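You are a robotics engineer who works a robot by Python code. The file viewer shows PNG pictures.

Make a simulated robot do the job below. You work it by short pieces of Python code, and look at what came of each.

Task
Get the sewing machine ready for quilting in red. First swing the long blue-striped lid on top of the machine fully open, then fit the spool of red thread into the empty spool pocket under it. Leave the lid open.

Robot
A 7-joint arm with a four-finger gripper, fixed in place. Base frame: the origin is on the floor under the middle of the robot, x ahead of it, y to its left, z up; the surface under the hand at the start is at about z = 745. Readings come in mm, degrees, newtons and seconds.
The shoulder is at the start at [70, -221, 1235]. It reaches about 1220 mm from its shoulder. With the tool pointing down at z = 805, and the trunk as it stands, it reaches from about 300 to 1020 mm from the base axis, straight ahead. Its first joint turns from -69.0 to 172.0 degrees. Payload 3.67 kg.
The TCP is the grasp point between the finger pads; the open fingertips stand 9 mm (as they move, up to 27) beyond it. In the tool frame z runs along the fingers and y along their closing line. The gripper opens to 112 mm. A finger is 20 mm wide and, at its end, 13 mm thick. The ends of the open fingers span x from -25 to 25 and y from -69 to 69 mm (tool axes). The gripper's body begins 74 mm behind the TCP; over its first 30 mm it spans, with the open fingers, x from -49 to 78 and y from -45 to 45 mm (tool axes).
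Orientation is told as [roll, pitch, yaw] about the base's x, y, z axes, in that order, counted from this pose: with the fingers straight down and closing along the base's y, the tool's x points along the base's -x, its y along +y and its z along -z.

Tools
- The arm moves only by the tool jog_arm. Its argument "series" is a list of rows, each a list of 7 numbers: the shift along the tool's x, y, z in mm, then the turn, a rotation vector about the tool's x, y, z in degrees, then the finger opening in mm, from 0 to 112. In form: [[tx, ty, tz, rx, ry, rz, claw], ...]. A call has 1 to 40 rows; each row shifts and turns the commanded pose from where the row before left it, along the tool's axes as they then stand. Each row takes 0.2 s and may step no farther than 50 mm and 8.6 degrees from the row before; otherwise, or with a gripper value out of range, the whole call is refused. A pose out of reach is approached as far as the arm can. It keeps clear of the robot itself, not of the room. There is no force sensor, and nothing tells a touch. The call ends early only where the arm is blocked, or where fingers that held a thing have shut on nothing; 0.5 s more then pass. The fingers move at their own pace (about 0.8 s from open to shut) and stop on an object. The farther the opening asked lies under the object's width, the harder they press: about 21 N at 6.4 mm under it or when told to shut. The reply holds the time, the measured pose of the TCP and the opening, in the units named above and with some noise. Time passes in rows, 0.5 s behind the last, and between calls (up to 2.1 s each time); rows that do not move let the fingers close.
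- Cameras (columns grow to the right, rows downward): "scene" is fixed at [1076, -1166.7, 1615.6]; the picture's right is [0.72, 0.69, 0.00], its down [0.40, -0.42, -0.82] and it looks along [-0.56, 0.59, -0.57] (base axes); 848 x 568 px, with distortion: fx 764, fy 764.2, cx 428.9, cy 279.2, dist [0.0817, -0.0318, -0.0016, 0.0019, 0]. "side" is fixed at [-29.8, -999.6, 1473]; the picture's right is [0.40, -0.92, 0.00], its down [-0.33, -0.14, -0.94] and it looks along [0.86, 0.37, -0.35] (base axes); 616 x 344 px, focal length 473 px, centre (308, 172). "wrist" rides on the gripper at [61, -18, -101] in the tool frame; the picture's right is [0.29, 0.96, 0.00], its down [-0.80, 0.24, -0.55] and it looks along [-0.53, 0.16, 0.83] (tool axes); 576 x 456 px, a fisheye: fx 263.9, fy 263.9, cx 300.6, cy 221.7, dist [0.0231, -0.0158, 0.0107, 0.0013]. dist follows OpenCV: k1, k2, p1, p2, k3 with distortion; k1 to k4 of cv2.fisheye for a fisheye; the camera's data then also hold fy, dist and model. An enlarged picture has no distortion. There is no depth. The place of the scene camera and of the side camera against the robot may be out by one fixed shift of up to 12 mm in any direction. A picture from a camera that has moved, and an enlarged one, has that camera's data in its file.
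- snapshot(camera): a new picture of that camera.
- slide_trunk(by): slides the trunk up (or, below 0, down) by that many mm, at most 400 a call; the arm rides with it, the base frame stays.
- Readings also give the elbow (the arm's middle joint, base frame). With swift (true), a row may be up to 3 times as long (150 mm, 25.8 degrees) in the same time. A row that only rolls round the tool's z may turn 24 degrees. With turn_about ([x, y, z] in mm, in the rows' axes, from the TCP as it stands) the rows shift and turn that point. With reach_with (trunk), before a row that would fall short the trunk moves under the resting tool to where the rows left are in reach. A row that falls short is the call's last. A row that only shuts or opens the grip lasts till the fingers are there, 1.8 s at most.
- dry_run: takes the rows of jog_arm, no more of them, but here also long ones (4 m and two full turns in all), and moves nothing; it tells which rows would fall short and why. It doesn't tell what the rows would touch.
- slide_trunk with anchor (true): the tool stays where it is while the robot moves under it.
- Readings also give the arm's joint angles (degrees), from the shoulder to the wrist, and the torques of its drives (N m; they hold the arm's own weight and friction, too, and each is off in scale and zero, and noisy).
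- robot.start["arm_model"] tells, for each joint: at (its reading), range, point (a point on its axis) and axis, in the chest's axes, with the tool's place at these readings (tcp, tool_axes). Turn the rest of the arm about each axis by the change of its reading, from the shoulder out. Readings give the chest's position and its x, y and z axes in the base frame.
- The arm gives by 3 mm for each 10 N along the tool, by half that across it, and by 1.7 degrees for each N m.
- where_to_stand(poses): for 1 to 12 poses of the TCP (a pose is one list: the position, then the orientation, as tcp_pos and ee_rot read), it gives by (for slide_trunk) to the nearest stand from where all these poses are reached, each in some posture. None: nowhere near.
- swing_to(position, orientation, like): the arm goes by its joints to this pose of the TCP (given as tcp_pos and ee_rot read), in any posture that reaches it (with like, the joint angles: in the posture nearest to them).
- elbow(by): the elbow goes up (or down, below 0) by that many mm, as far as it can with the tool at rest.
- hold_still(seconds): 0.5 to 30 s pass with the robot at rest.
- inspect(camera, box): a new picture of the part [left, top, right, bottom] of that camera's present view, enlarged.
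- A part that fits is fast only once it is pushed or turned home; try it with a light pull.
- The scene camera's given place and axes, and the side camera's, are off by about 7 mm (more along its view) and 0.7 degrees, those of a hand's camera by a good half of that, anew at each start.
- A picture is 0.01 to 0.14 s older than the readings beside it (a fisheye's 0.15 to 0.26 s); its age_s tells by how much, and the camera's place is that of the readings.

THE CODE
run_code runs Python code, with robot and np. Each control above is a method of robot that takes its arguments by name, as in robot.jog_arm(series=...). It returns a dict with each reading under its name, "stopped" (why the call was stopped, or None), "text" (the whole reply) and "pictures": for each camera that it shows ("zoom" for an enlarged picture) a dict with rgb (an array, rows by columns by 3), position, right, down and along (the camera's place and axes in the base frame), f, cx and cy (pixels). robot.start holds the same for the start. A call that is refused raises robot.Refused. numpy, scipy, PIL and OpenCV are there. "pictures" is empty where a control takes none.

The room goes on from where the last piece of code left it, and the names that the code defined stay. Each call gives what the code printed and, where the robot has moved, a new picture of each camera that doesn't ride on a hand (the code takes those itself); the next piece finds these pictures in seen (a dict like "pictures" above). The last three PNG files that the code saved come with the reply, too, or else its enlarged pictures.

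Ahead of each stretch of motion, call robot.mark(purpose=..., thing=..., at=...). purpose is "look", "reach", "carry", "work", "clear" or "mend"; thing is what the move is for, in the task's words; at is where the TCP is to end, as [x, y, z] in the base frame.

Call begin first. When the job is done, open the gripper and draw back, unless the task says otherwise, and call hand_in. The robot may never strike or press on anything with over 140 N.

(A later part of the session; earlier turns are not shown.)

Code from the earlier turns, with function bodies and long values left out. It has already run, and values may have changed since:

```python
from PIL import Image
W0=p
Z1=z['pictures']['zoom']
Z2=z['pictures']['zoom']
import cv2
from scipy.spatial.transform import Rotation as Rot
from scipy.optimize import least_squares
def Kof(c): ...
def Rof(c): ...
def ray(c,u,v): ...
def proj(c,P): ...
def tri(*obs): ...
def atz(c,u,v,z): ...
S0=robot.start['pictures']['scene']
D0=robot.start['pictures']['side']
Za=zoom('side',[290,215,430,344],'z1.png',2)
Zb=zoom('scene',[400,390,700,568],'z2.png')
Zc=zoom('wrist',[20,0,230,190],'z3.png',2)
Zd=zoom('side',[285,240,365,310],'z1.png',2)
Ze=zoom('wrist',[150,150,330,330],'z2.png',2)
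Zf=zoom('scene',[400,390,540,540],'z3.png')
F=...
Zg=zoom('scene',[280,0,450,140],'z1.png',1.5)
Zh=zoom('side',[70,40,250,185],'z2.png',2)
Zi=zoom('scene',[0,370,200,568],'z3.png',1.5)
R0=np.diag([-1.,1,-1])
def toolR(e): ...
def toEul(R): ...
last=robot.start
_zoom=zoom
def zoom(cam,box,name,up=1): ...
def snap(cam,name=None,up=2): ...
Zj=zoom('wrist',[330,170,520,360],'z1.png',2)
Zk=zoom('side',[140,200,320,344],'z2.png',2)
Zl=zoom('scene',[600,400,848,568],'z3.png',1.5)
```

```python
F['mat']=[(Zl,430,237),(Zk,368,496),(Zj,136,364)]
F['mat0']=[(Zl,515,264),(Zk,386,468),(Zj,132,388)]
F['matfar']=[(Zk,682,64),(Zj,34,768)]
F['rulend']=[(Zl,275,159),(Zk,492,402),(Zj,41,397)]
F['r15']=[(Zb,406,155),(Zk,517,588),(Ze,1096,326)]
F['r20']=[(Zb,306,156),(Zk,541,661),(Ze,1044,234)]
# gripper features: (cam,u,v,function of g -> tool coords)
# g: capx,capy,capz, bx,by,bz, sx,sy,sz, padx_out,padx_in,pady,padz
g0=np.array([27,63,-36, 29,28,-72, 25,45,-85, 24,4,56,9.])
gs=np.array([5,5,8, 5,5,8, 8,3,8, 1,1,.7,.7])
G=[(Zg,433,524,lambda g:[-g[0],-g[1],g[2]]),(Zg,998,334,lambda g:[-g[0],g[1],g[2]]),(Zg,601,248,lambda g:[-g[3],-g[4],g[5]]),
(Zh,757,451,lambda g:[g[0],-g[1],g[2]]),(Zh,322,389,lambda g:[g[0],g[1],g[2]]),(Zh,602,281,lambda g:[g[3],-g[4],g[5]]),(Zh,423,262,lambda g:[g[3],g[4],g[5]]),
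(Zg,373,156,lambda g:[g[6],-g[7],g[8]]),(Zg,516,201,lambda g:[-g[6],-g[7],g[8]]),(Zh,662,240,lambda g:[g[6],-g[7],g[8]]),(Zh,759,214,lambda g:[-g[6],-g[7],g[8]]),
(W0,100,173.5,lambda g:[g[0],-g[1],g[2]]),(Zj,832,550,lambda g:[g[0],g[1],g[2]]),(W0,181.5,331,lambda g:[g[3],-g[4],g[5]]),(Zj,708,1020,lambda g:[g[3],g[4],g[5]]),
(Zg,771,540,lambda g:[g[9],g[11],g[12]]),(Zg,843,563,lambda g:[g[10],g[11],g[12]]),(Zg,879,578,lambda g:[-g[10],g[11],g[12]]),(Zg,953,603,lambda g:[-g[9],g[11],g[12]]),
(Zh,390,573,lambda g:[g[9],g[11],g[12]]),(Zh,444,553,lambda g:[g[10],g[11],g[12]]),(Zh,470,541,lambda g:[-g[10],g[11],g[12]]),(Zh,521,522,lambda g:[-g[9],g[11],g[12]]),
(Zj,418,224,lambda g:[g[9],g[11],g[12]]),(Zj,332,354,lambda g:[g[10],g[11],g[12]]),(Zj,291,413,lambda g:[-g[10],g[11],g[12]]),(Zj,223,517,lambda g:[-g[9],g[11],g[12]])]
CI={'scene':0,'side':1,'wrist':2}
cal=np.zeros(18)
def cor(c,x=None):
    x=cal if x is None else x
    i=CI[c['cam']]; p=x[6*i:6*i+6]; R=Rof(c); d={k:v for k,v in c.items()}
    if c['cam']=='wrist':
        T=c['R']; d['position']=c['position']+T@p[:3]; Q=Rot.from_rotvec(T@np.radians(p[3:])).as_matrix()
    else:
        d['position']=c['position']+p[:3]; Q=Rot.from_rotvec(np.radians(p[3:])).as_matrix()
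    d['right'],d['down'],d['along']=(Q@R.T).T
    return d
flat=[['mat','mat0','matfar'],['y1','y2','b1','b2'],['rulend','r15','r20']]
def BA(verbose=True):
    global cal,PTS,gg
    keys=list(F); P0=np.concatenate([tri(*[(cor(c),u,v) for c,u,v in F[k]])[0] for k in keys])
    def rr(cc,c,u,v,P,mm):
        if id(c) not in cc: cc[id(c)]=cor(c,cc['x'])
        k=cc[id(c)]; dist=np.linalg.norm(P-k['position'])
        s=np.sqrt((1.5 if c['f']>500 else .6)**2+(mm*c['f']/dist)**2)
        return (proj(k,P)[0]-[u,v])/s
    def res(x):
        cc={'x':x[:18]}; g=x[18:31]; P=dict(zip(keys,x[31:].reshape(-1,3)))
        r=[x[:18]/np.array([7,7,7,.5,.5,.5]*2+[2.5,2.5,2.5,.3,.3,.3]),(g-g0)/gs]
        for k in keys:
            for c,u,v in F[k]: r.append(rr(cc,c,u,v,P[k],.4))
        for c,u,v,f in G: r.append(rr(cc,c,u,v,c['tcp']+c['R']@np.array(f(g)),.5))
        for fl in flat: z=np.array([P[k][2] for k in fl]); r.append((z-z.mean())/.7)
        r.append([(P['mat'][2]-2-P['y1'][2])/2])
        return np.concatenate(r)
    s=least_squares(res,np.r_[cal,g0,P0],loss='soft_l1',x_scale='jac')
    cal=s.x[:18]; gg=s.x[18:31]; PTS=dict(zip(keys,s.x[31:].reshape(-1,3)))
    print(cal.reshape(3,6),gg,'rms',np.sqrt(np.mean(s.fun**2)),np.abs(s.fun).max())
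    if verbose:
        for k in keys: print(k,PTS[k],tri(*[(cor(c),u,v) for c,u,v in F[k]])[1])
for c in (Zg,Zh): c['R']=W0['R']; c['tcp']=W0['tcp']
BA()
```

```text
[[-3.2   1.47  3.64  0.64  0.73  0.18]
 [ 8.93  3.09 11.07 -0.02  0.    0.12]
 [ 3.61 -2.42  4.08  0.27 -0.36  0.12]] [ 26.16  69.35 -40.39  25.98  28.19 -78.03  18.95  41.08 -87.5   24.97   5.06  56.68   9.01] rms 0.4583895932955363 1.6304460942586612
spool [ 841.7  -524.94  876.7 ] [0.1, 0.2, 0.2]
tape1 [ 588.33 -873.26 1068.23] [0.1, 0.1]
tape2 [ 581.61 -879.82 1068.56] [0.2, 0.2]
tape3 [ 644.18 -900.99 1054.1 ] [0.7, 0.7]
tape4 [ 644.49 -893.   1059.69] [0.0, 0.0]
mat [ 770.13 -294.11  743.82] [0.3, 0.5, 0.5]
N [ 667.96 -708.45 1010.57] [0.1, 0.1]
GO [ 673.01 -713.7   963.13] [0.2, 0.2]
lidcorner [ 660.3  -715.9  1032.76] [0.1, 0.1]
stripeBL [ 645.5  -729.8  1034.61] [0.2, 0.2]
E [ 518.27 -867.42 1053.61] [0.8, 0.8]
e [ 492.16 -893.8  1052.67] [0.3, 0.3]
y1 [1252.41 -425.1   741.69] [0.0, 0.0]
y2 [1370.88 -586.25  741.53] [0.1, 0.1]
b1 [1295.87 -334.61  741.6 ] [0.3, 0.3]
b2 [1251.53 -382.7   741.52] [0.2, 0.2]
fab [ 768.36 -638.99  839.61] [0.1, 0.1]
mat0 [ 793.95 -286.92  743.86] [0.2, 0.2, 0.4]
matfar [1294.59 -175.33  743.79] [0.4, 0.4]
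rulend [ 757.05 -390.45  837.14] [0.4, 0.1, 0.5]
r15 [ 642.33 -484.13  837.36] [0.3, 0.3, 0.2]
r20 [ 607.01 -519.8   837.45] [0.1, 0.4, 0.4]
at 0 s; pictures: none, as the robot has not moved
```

```python
def setM(a):
    global U,V,M,ANG
    ANG=a;a=np.radians(a);U=np.array([np.cos(a),np.sin(a),0]);V=np.array([-np.sin(a),np.cos(a),0]);M=np.array([U,V,[0,0,1.]])
setM(45.3)
for k in PTS: print(k,M@PTS[k])
def plane(c,p,q):
    c=cor(c);o,d1=ray(c,*p);_,d2=ray(c,*q);n=np.cross(d1,d2);n/=np.linalg.norm(n);return o,n,d1,d2
Ls={
'stripe top':[(Za,(460,176),(908,685)),(Zc,(176,515),(750,1072)),(Z2,(60,307),(690,298))],
'stripe bot':[(Za,(401,272),(712,685)),(Zc,(308,507),(810,1045))],
'back bot':[(Z2,(2,470),(804,457))],
'back sil side':[(Za,(640,82),(1230,622))],
'back sil wrist':[(Zc,(130,698),(586,1078))],
'front sil scene':[(Z2,(70,303),(700,295))],
'box sil scene':[(Z2,(115,276),(545,271))],
}
for k,l in Ls.items():
    A=[];b=[]
    for c,p,q in l:
        o,n,d1,d2=plane(c,p,q); h=np.cross(n,[0,0,1]); ang=np.degrees(np.arctan2(h[1],h[0]))%180
        d=M@(d1+d2); om=M@o; n2=np.array([-d[2],d[1]]);n2/=np.linalg.norm(n2)
        A.append(n2);b.append(n2@om[1:])
        print(k,c['cam'],'ang %.2f'%ang,'v at z=1030,1050,1070',[round(om[1]+d[1]/d[2]*(z-om[2]),1) for z in (1030,1050,1070)])
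    if len(l)>1: print('   ->',np.linalg.lstsq(np.array(A),np.array(b),rcond=None)[:2])
def T(*obs):
    P,r=tri(*[(cor(c),u,v) for c,u,v in obs]); return M@P,r
def AZ(c,u,v,z): return M@atz(cor(c),u,v,z)
def AV(c,u,v,val,ax=1):
    o,d=ray(cor(c),u,v);o=M@o;d=M@d;return o+d*(val-o[ax])/d[ax]
print('cams',[M@cor(c)['position'] for c in (S0,D0,W0)], 'tcp',M@last['tcp_pos'],'shoulder',M@[70,-221,1235])
```

```text
spool [ 218.92 -967.52  876.7 ]
tape1 [ -206.89 -1032.43  1068.23]
tape2 [ -216.27 -1032.26  1068.56]
tape3 [ -187.31 -1091.63  1054.1 ]
tape4 [ -181.41 -1086.24  1059.69]
mat [ 332.65 -754.29  743.82]
N [ -33.73 -973.1  1010.57]
GO [ -33.91 -980.39  963.13]
lidcorner [ -44.41 -972.9  1032.76]
stripeBL [ -64.7  -972.15 1034.61]
E [-252.01 -978.53 1053.61]
e [-289.13 -978.52 1052.67]
y1 [  578.77 -1189.22   741.69]
y2 [  547.57 -1386.79   741.53]
b1 [  673.66 -1156.46   741.6 ]
b2 [  608.3  -1158.78   741.52]
fab [  86.27 -995.61  839.61]
mat0 [ 354.51 -766.16  743.86]
matfar [  785.98 -1043.51   743.79]
rulend [ 254.97 -812.75  837.14]
r15 [ 107.69 -797.1   837.36]
r20 [  57.5  -797.08  837.45]
stripe top side ang 45.22 v at z=1030,1050,1070 [np.float64(-1020.1), np.float64(-1005.4), np.float64(-990.7)]
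stripe top wrist ang 45.37 v at z=1030,1050,1070 [np.float64(-1023.2), np.float64(-1004.9), np.float64(-986.6)]
stripe top scene ang 44.89 v at z=1030,1050,1070 [np.float64(-955.6), np.float64(-976.8), np.float64(-998.1)]
   -> (array([-992.9 , 1064.92]), array([3.04]))
stripe bot side ang 44.45 v at z=1030,1050,1070 [np.float64(-974.1), np.float64(-961.4), np.float64(-948.7)]
stripe bot wrist ang 44.82 v at z=1030,1050,1070 [np.float64(-973.2), np.float64(-957.7), np.float64(-942.1)]
   -> (array([-978.06, 1023.79]), array([], dtype=float64))
back bot scene ang 44.90 v at z=1030,1050,1070 [np.float64(-1090.6), np.float64(-1107.3), np.float64(-1124.0)]
back sil side side ang 45.34 v at z=1030,1050,1070 [np.float64(-1114.0), np.float64(-1095.2), np.float64(-1076.3)]
back sil wrist wrist ang 45.34 v at z=1030,1050,1070 [np.float64(-1121.3), np.float64(-1097.5), np.float64(-1073.7)]
front sil scene scene ang 44.77 v at z=1030,1050,1070 [np.float64(-952.4), np.float64(-973.8), np.float64(-995.2)]
box sil scene scene ang 44.70 v at z=1030,1050,1070 [np.float64(-926.0), np.float64(-948.3), np.float64(-970.6)]
cams [array([  -73.64, -1582.17,  1619.24]), array([-723.  , -686.11, 1484.07]), array([-184.03, -692.65, 1390.62])] tcp [-124.64 -723.93 1292.3 ] shoulder [-107.85 -205.21 1235.  ]
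at 0 s; pictures: none, as the robot has not moved
```

```python
def gam(z,name,g=.6):
    Image.fromarray((255*(z['rgb']/255.)**g).astype(np.uint8)).save(name)
Zm=zoom('side',[305,262,350,315],'z1.png',2); gam(Zm,'z1.png',.7)
Zn=zoom('wrist',[165,165,225,265],'z2.png',2)
Zo=zoom('wrist',[25,10,100,100],'z3.png',2)
```

```text
at 0 s; pictures: z1.png, z2.png, z3.png
```

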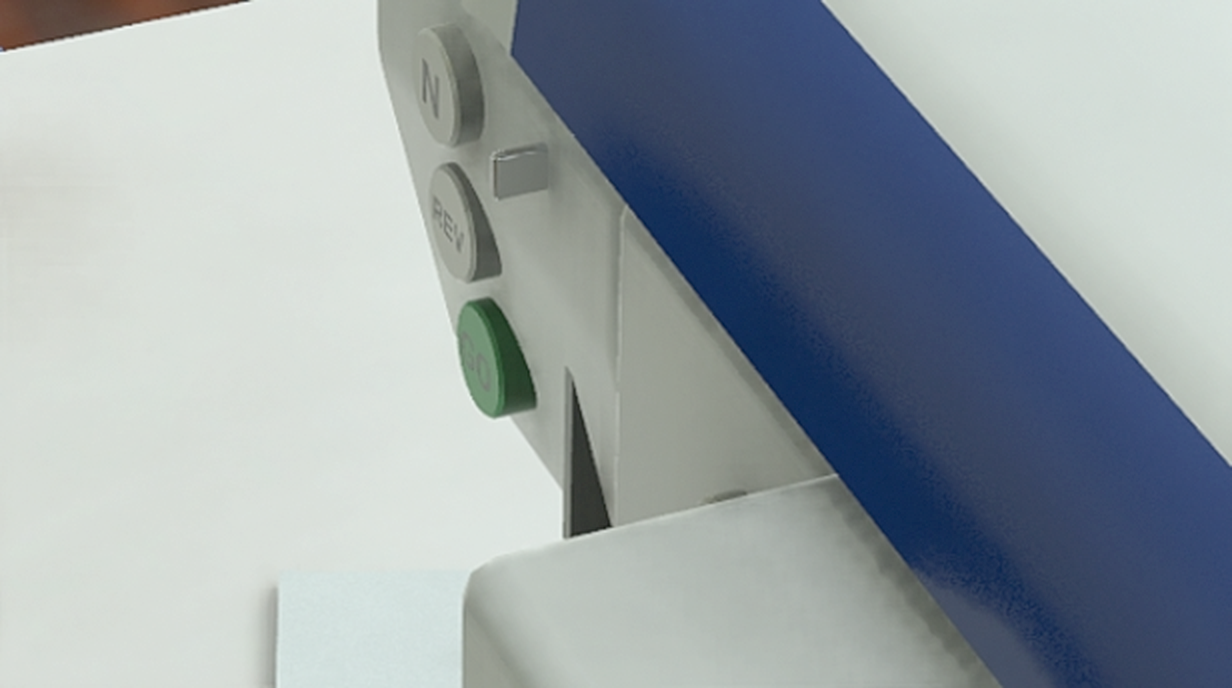

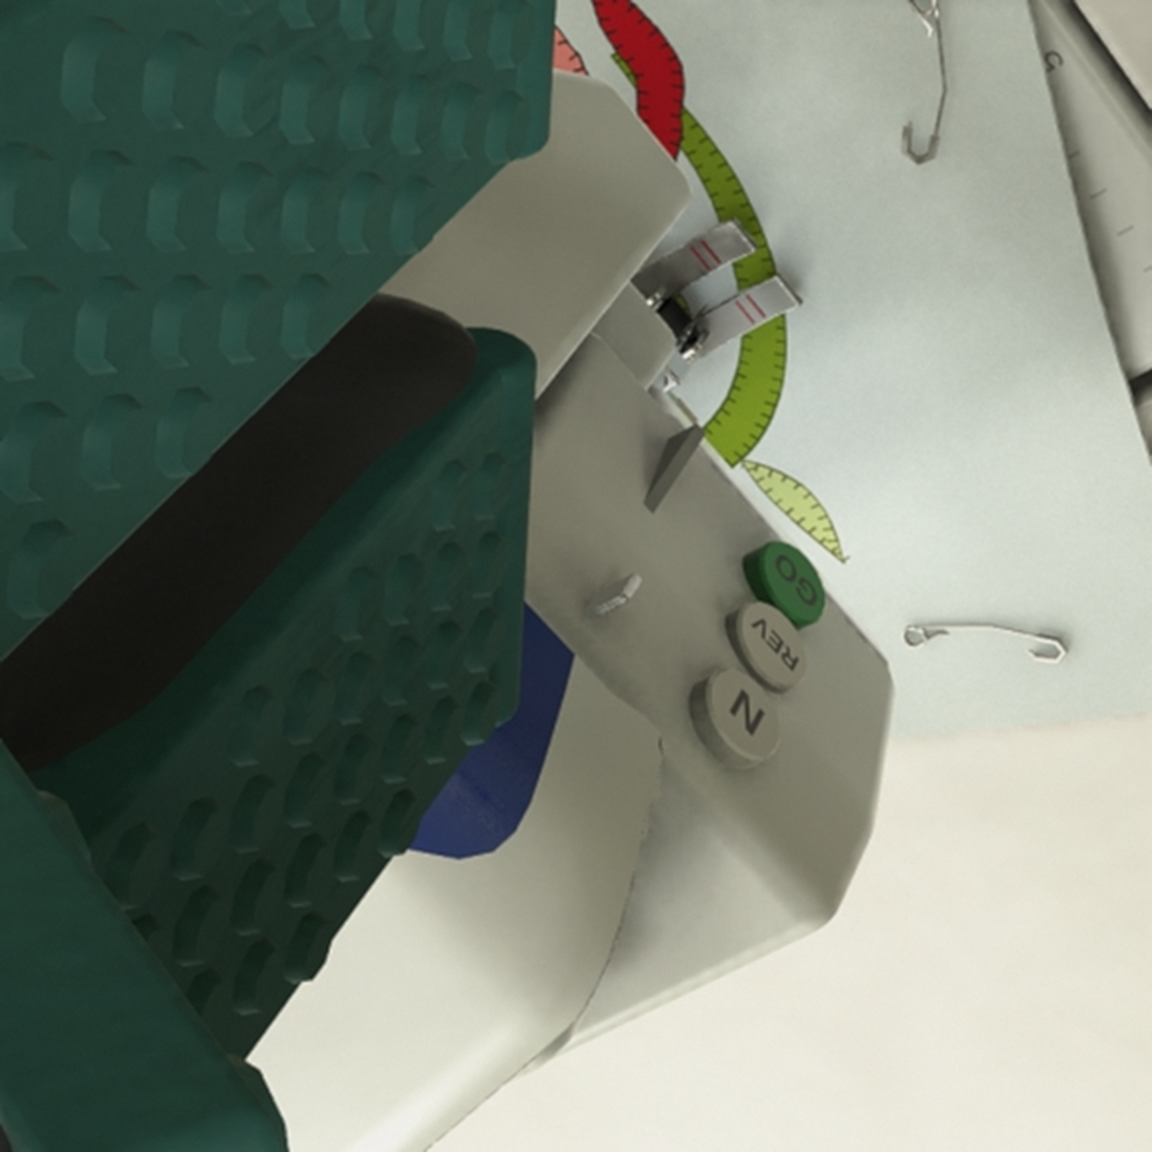

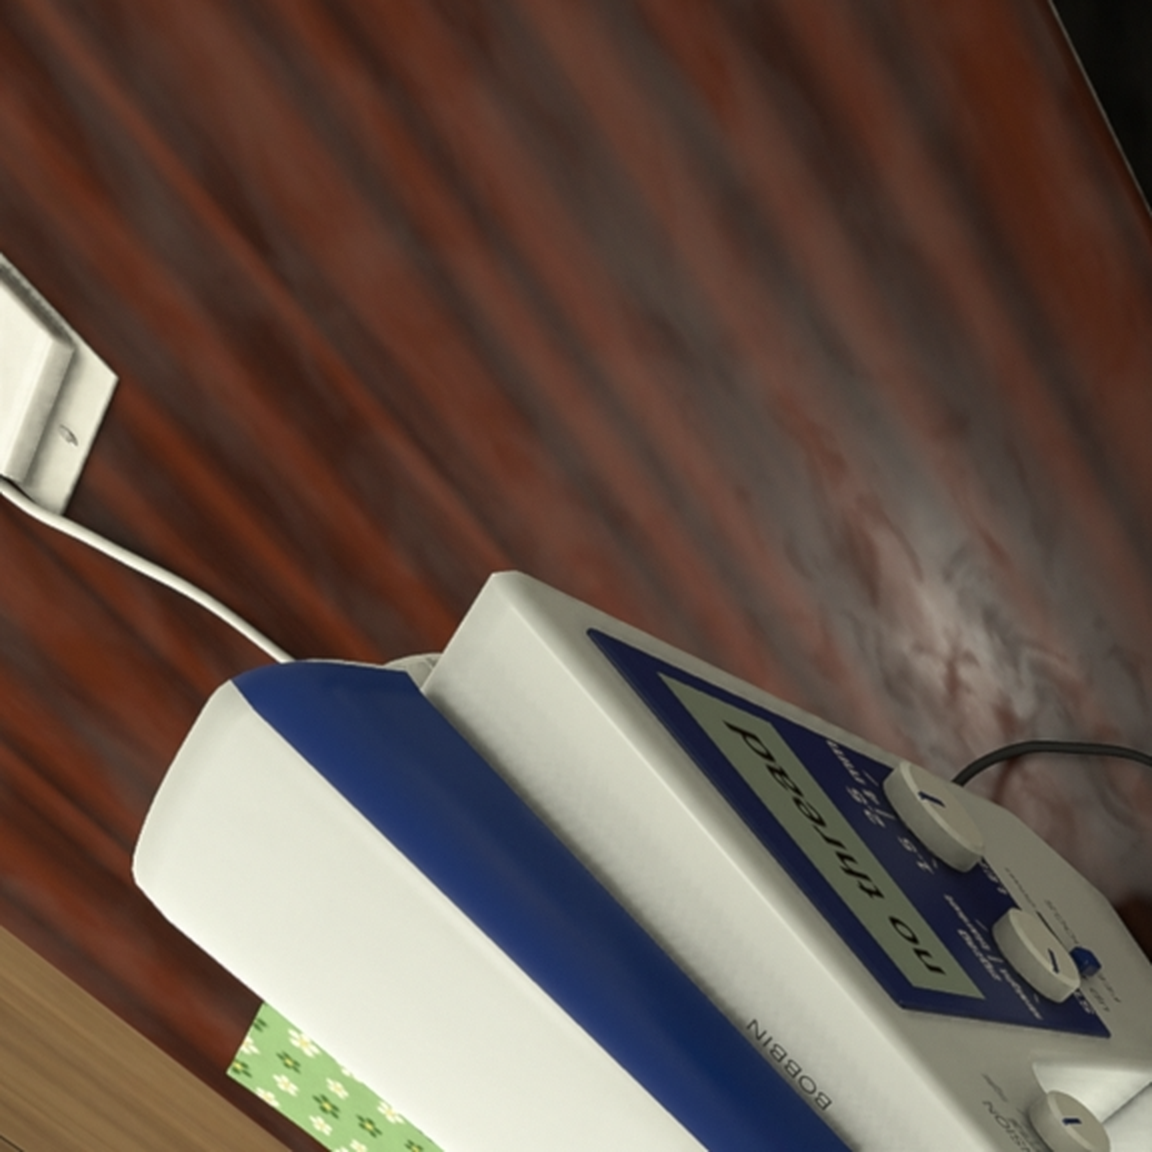

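```python
setM(45.1)
for k in ['spool','N','lidcorner','stripeBL','E','e','tape1','tape3']: print(k,M@PTS[k])
print('guide tip top',T((Zm,496,153),(Zn,631,592)))
print('guide base top',T((Zm,545,146),(Zn,597,611)))
print('slot top',T((Zm,569,368),(Zn,650,508)))
print('stripeBL',T((Zm,511,53),(Zn,574,655)))
print('box corner',T((Zm,470,578),(Z2,552,274)), T((Zm,470,578),(Zn,690,190)))
print('box right corner',T((Zo,498,574),(Zi,312,99)))
print('stripe TR',T((Zo,231,680),(Zi,158,181)))
for z in (1025,1030,1034):
    print(z,'lip side',[AZ(Zm,*p,z)[:2] for p in [(511,53),(626,203),(836,474),(1000,686)]],AZ(Za,712,685,z)[:2],'wrist',[AZ(Zo,*p,z)[:2] for p in [(408,672),(520,797),(850,1150)]],AZ(Zc,810,1045,z)[:2],AZ(Zn,526,601,z)[:2])
for z in (1025,1030,1034): print(z,'back',AZ(Zf,519,422,z),AZ(Zf,2,430,z),AZ(Zi,2,606,z))
for z in (1010,1020,1030): print(z,'box left edge',AZ(Zm,836,474,z),AZ(Zm,520,552,z),AZ(Zn,538,397,z),AZ(Zn,686,205,z),AZ(Z2,555,294,z))

AM=robot.start['arm_model']
def fk(q,chest=None,full=False):
    chest=np.array(last['chest position']) if chest is None else chest
    R=np.eye(3);t=np.zeros(3);pts=[]
    for i in range(7):
        p=np.array(AM['point'][i]);a=np.array(AM['axis'][i]);a=a/np.linalg.norm(a)
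        pts.append(R@p+t+chest)
        Q=Rot.from_rotvec(a*np.radians(q[i]-AM['at'][i])).as_matrix()
        t=t+R@(p-Q@p);R=R@Q
    out=(R@np.array(AM['tcp'])+t+chest,R@np.array(AM['tool_axes']).T)
    return out+(np.array(pts),) if full else out
cmdP=np.array(last['tcp_pos'],float);cmdR=toolR(last['ee_rot']);cmdG=112
def rows_from(poses,P=None,R=None):
    P=cmdP if P is None else P;R=cmdR if R is None else R;rows=[]
    for p,r,g in poses:
        rows.append([*map(float,R.T@(p-P)),*map(float,Rot.from_matrix(R.T@r).as_rotvec(degrees=True)),float(g)]);P,R=p,r
    return rows
def line(P1,R1,g1,n=None,P=None,R=None,g=None,step=35,rstep=7,ease=True):
    P=cmdP if P is None else P;R=cmdR if R is None else R;g=cmdG if g is None else g
    rv=Rot.from_matrix(R.T@R1).as_rotvec()
    if n is None: n=int(np.ceil(max(np.linalg.norm(P1-P)/step,np.degrees(np.linalg.norm(rv))/rstep,1)))+(1 if ease else 0)
    w=np.ones(n)
    if ease and n>2: w[0]=w[-1]=.5
    s=np.cumsum(w)/w.sum()
    return [(P+(P1-P)*a,R@Rot.from_rotvec(rv*a).as_matrix(),g+(g1-g)*a) for a in s]
Zv=np.array([0,0,1.])
def Rh(pitch,sgn):  # fingers toward the machine, pitched down by pitch; tool x = sgn*U
    a=np.radians(pitch);z=-V*np.cos(a)-Zv*np.sin(a);x=sgn*U;return np.array([x,np.cross(z,x),z]).T
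def B(u,v,z): return M.T@np.array([u,v,z],float)
for sgn in (1,-1):
  for pitch in (0,20):
    ps=line(B(-125,-890,1050),Rh(pitch,sgn),40)
    print(sgn,pitch,len(ps),robot.dry_run(series=rows_from(ps))['text'])
```

```text
spool [ 222.29 -966.75  876.7 ]
N [ -30.33 -973.21 1010.57]
lidcorner [ -41.01 -973.05 1032.76]
stripeBL [ -61.31 -972.37 1034.61]
E [-248.6  -979.4  1053.61]
e [-285.71 -979.52 1052.67]
tape1 [ -203.28 -1033.15  1068.23]
tape3 [ -183.5  -1092.28  1054.1 ]
guide tip top (array([ -60.02, -969.93, 1018.  ]), [1.2, 1.2])
guide base top (array([ -59.65, -977.55, 1017.26]), [1.0, 1.0])
slot top (array([ -59.88, -981.86,  980.81]), [0.5, 0.5])
stripeBL (array([ -60.93, -972.32, 1034.55]), [0.3, 0.3])
box corner (array([-154.39, -927.56, 1026.6 ]), [0.1, 0.1]) (array([-101.73, -943.96,  979.96]), [7.1, 7.1])
box right corner (array([-460.85, -926.26, 1028.91]), [0.6, 0.6])
stripe TR (array([-462.4 , -993.69, 1063.95]), [0.4, 0.4])
1025 lip side [array([ -46.64, -978.66]), array([ -86.16, -978.49]), array([-150.11, -978.46]), array([-194.34, -978.41])] [-261.13 -976.77] wrist [array([-469.06, -977.51]), array([-438.56, -979.03]), array([-324.19, -979.66])] [-212.76 -978.86] [ -69.26 -979.09]
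1030 lip side [array([ -53.98, -975.5 ]), array([ -93.07, -975.33]), array([-156.32, -975.3 ]), array([-200.07, -975.25])] [-266.13 -973.63] wrist [array([-465.12, -973.62]), array([-435.05, -975.13]), array([-322.24, -975.74])] [-212.33 -974.95] [ -70.8  -975.18]
1034 lip side [array([ -59.85, -972.98]), array([ -98.6, -972.8]), array([-161.29, -972.78]), array([-204.66, -972.73])] [-270.13 -971.12] wrist [array([-461.98, -970.51]), array([-432.24, -972.  ]), array([-320.68, -972.61])] [-211.99 -971.83] [ -72.03 -972.05]
1025 back [    6.07 -1088.05  1025.  ] [ -124.34 -1087.47  1025.  ] [ -471.12 -1085.77  1025.  ]
1030 back [    5.44 -1092.21  1030.  ] [ -123.87 -1091.63  1030.  ] [ -467.73 -1089.95  1030.  ]
1034 back [    4.94 -1095.54  1034.  ] [ -123.49 -1094.96  1034.  ] [ -465.02 -1093.29  1034.  ]
1010 box left edge [-131.47 -987.93 1010.  ] [-131.44 -944.1  1010.  ] [ -92.69 -962.56 1010.  ] [-106.98 -920.15 1010.  ] [-153.19 -929.7  1010.  ]
1020 box left edge [-143.89 -981.62 1020.  ] [-143.87 -938.71 1020.  ] [ -95.03 -955.49 1020.  ] [-108.94 -914.19 1020.  ] [-151.79 -940.42 1020.  ]
1030 box left edge [-156.32 -975.3  1030.  ] [-156.3  -933.32 1030.  ] [ -97.36 -948.41 1030.  ] [-110.9  -908.23 1030.  ] [-150.39 -951.13 1030.  ]
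1 0 23 every row is in reach
1 20 22 every row is in reach
-1 0 16 would fall short: row 13, 14, 15, 16 (row 13: joint 1, 5 at its end (1 is at the shoulder); short by 20.0 mm and 7.0 degrees; another posture of the arm reaches the last pose; with reach_with the robot looks for a place from which the rows are in reach)
-1 20 13 would fall short: row 12, 13 (row 12: joint 1, 5 at its end (1 is at the shoulder); short by 24.0 mm and 7.0 degrees; another posture of the arm reaches the last pose; with reach_with the robot looks for a place from which the rows are in reach)
at 0 s; pictures: scene, side
```

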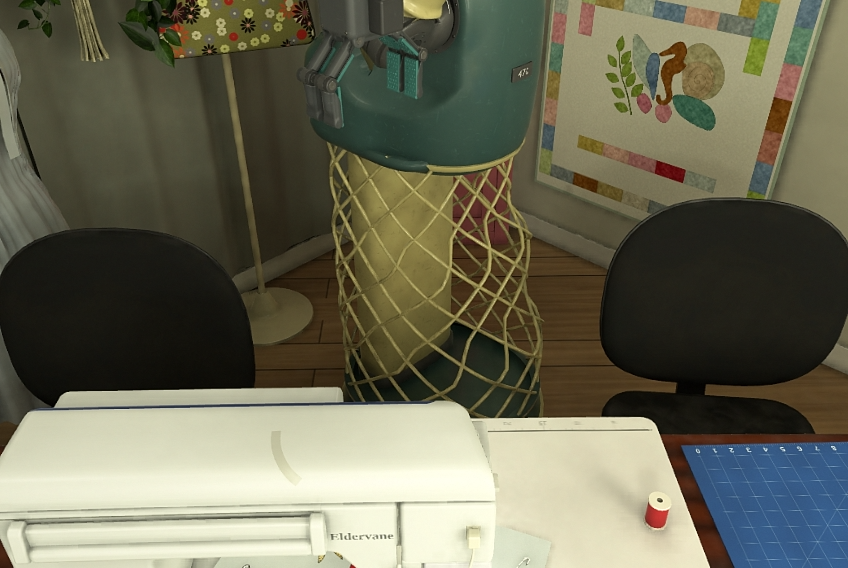

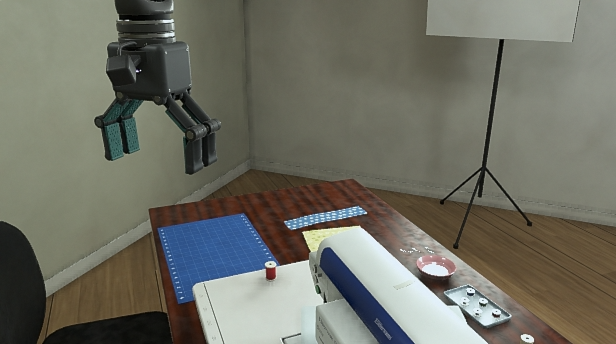

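```python
def overlay(c,segs,name,g=1):
    im=np.ascontiguousarray((255*(c['rgb']/255.)**g).astype(np.uint8));k=cor(c)
    for col,pl in segs:
        pl=np.array(pl,float); pts=np.concatenate([np.linspace(pl[i],pl[i+1],12) for i in range(len(pl)-1)])
        p=proj(k,pts@M); cv2.polylines(im,[np.round(np.clip(p,-1e4,1e4)*16).astype(np.int32)],False,col,1,cv2.LINE_AA,4)
    Image.fromarray(im).save(name)
RED=(255,0,0);GRN=(0,200,0);MAG=(255,0,255);CY=(0,220,255)
segs=[(RED,[(-41,-972.5,1034),(-462,-972.5,1034)]),(GRN,[(-151,-978,1029),(-151,-925,1029),(-463,-925,1029)]),(GRN,[(-151,-925,1029),(-151,-925,960),(-330,-925,960)]),(MAG,[(-97,-950,1028),(-97,-950,960)]),(CY,[(-90,-978,1030),(-90,-978,950)])]
Zp=zoom('wrist',[120,80,230,250],'z1.png',2)
overlay(Zp,segs,'z1.png');overlay(Za,segs,'z2.png');overlay(Z2,segs,'z3.png')
```

```text
at 0 s; pictures: z1.png, z2.png, z3.png
```

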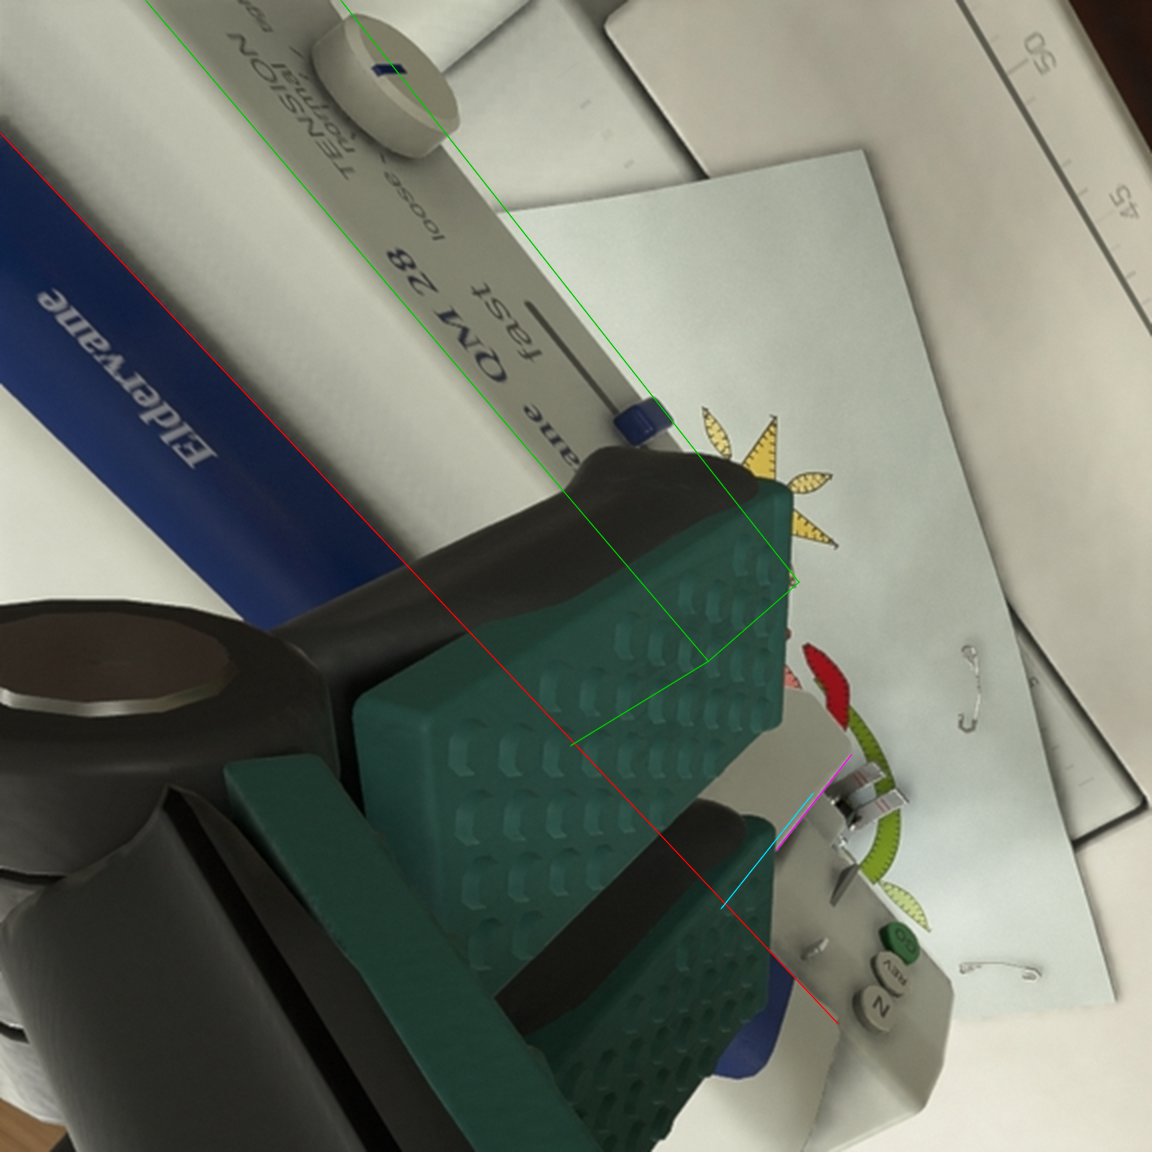

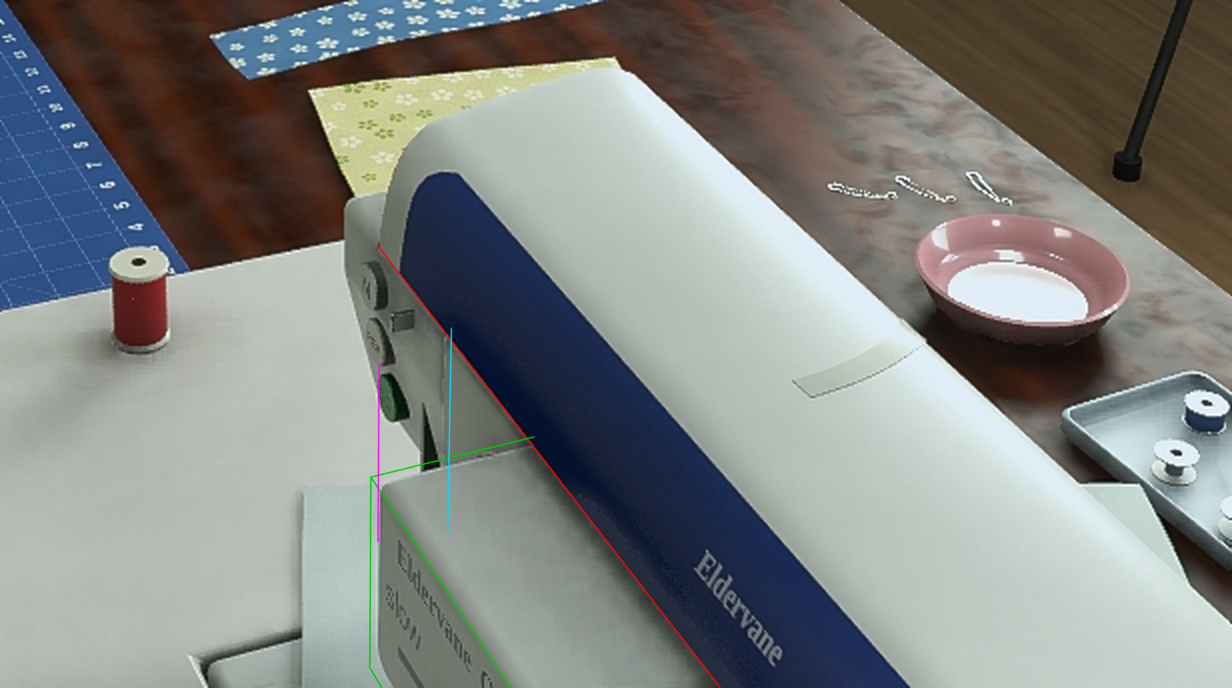

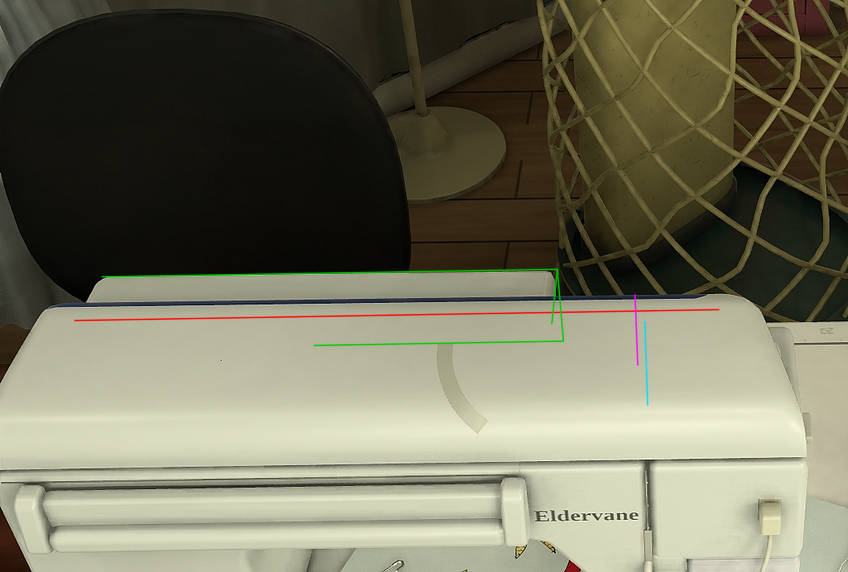

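```python
def go(ps,**kw):
    global cmdP,cmdR,cmdG,last
    r=robot.jog_arm(series=rows_from(ps),**kw); last=r
    cmdP,cmdR,cmdG=ps[-1]
    print(r['text'])
    print('meas uvz',M@r['tcp_pos'],'cmd',M@cmdP,'rot err',Rot.from_matrix(cmdR.T@toolR(r['ee_rot'])).as_rotvec(degrees=True))
    if r['stopped']: print('STOPPED',r['stopped'])
    return r
def mark(p,t,P): robot.mark(purpose=p,thing=t,at=[round(float(a),1) for a in P])
P=B(-110,-890,1047)
ps=line(P,Rh(0,1),44,rstep=8)
print(robot.dry_run(series=rows_from(ps))['text'])
mark('reach','blue-striped lid',P)
go(ps)
W1=snap('wrist','w1.png')
```

```text
every row is in reach
t: 5.3
tcp_pos: [553.7, -705.4, 1047.4]
ee_rot: [89.9, -0.1, -135.0]
finger_gap: 43.4
joint angles: [144.5, 42.5, -30.0, 128.9, -4.4, 90.4, 79.0]
joint torques: [27.61, -28.67, 6.93, -3.19, -0.63, 2.0, 0.23]
elbow: [312.8, -585.7, 1521.6]
joints allow a turn about the tool's z of: [120.0, -290.0]
trunk travel left (down, up): [-683.0, 157.0]
chest position: [0.5, -1.4, 1235.4]
chest axes: [[1.0, 0.0, -0.0002], [0.0, 1.0, 0.0008], [0.0002, -0.0008, 1.0]]
meas uvz [-108.82 -890.13 1047.4 ] cmd [-110. -890. 1047.] rot err [ 0.1 -0.1 -0.1]
at 5 s; pictures: scene, side, w1.png
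```

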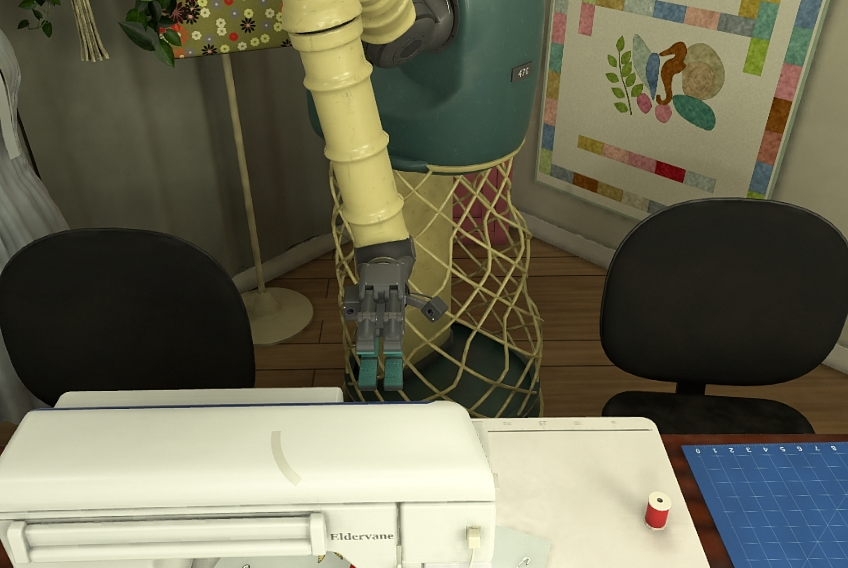

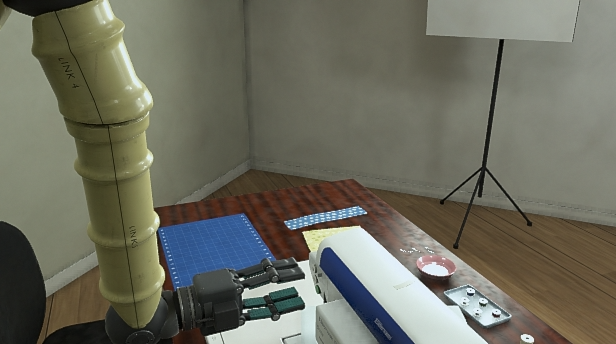

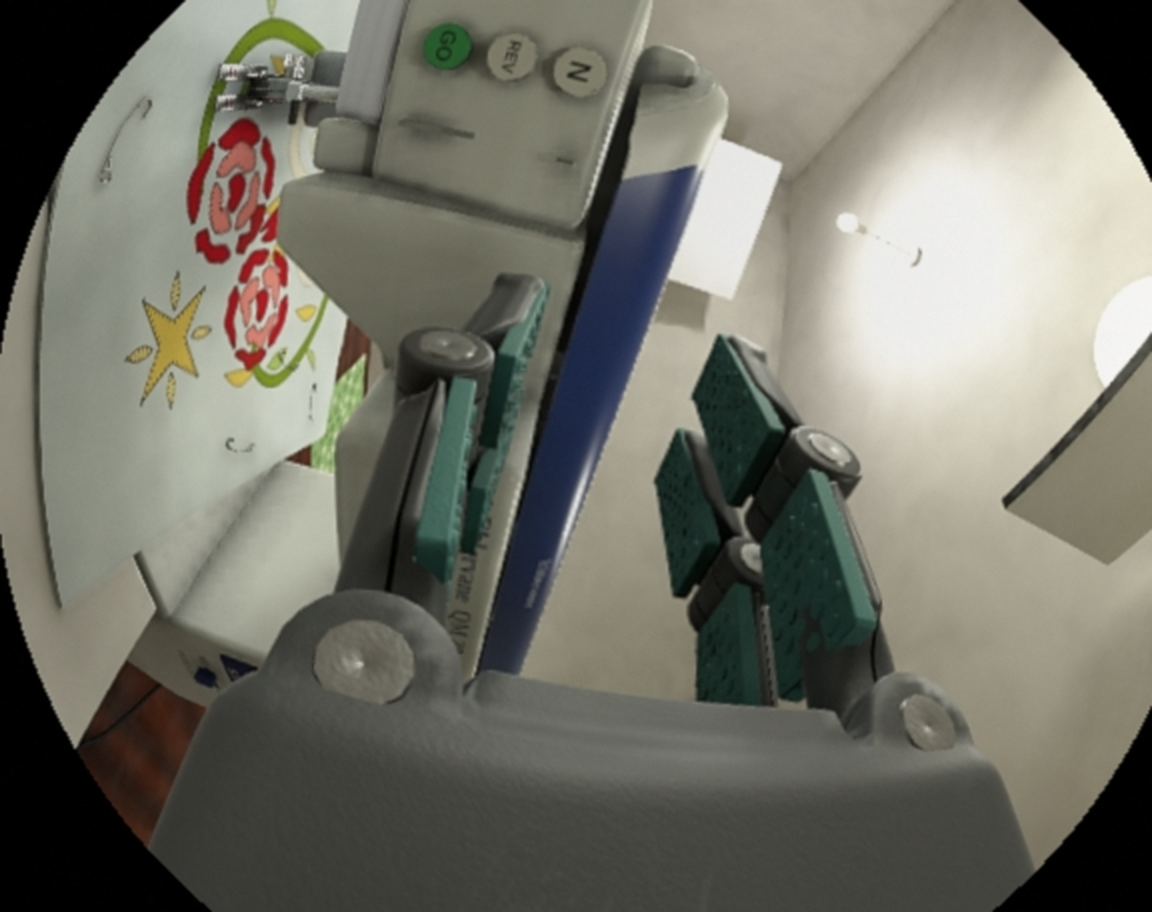

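```python
Y1=zoom('wrist',[205,5,375,185],'z1.png',2)
Y2=zoom('side',[265,245,365,325],'z2.png',2)
Y3=zoom('scene',[320,290,460,420],'z3.png',1.5)
```

```text
at 5 s; pictures: z1.png, z2.png, z3.png
```

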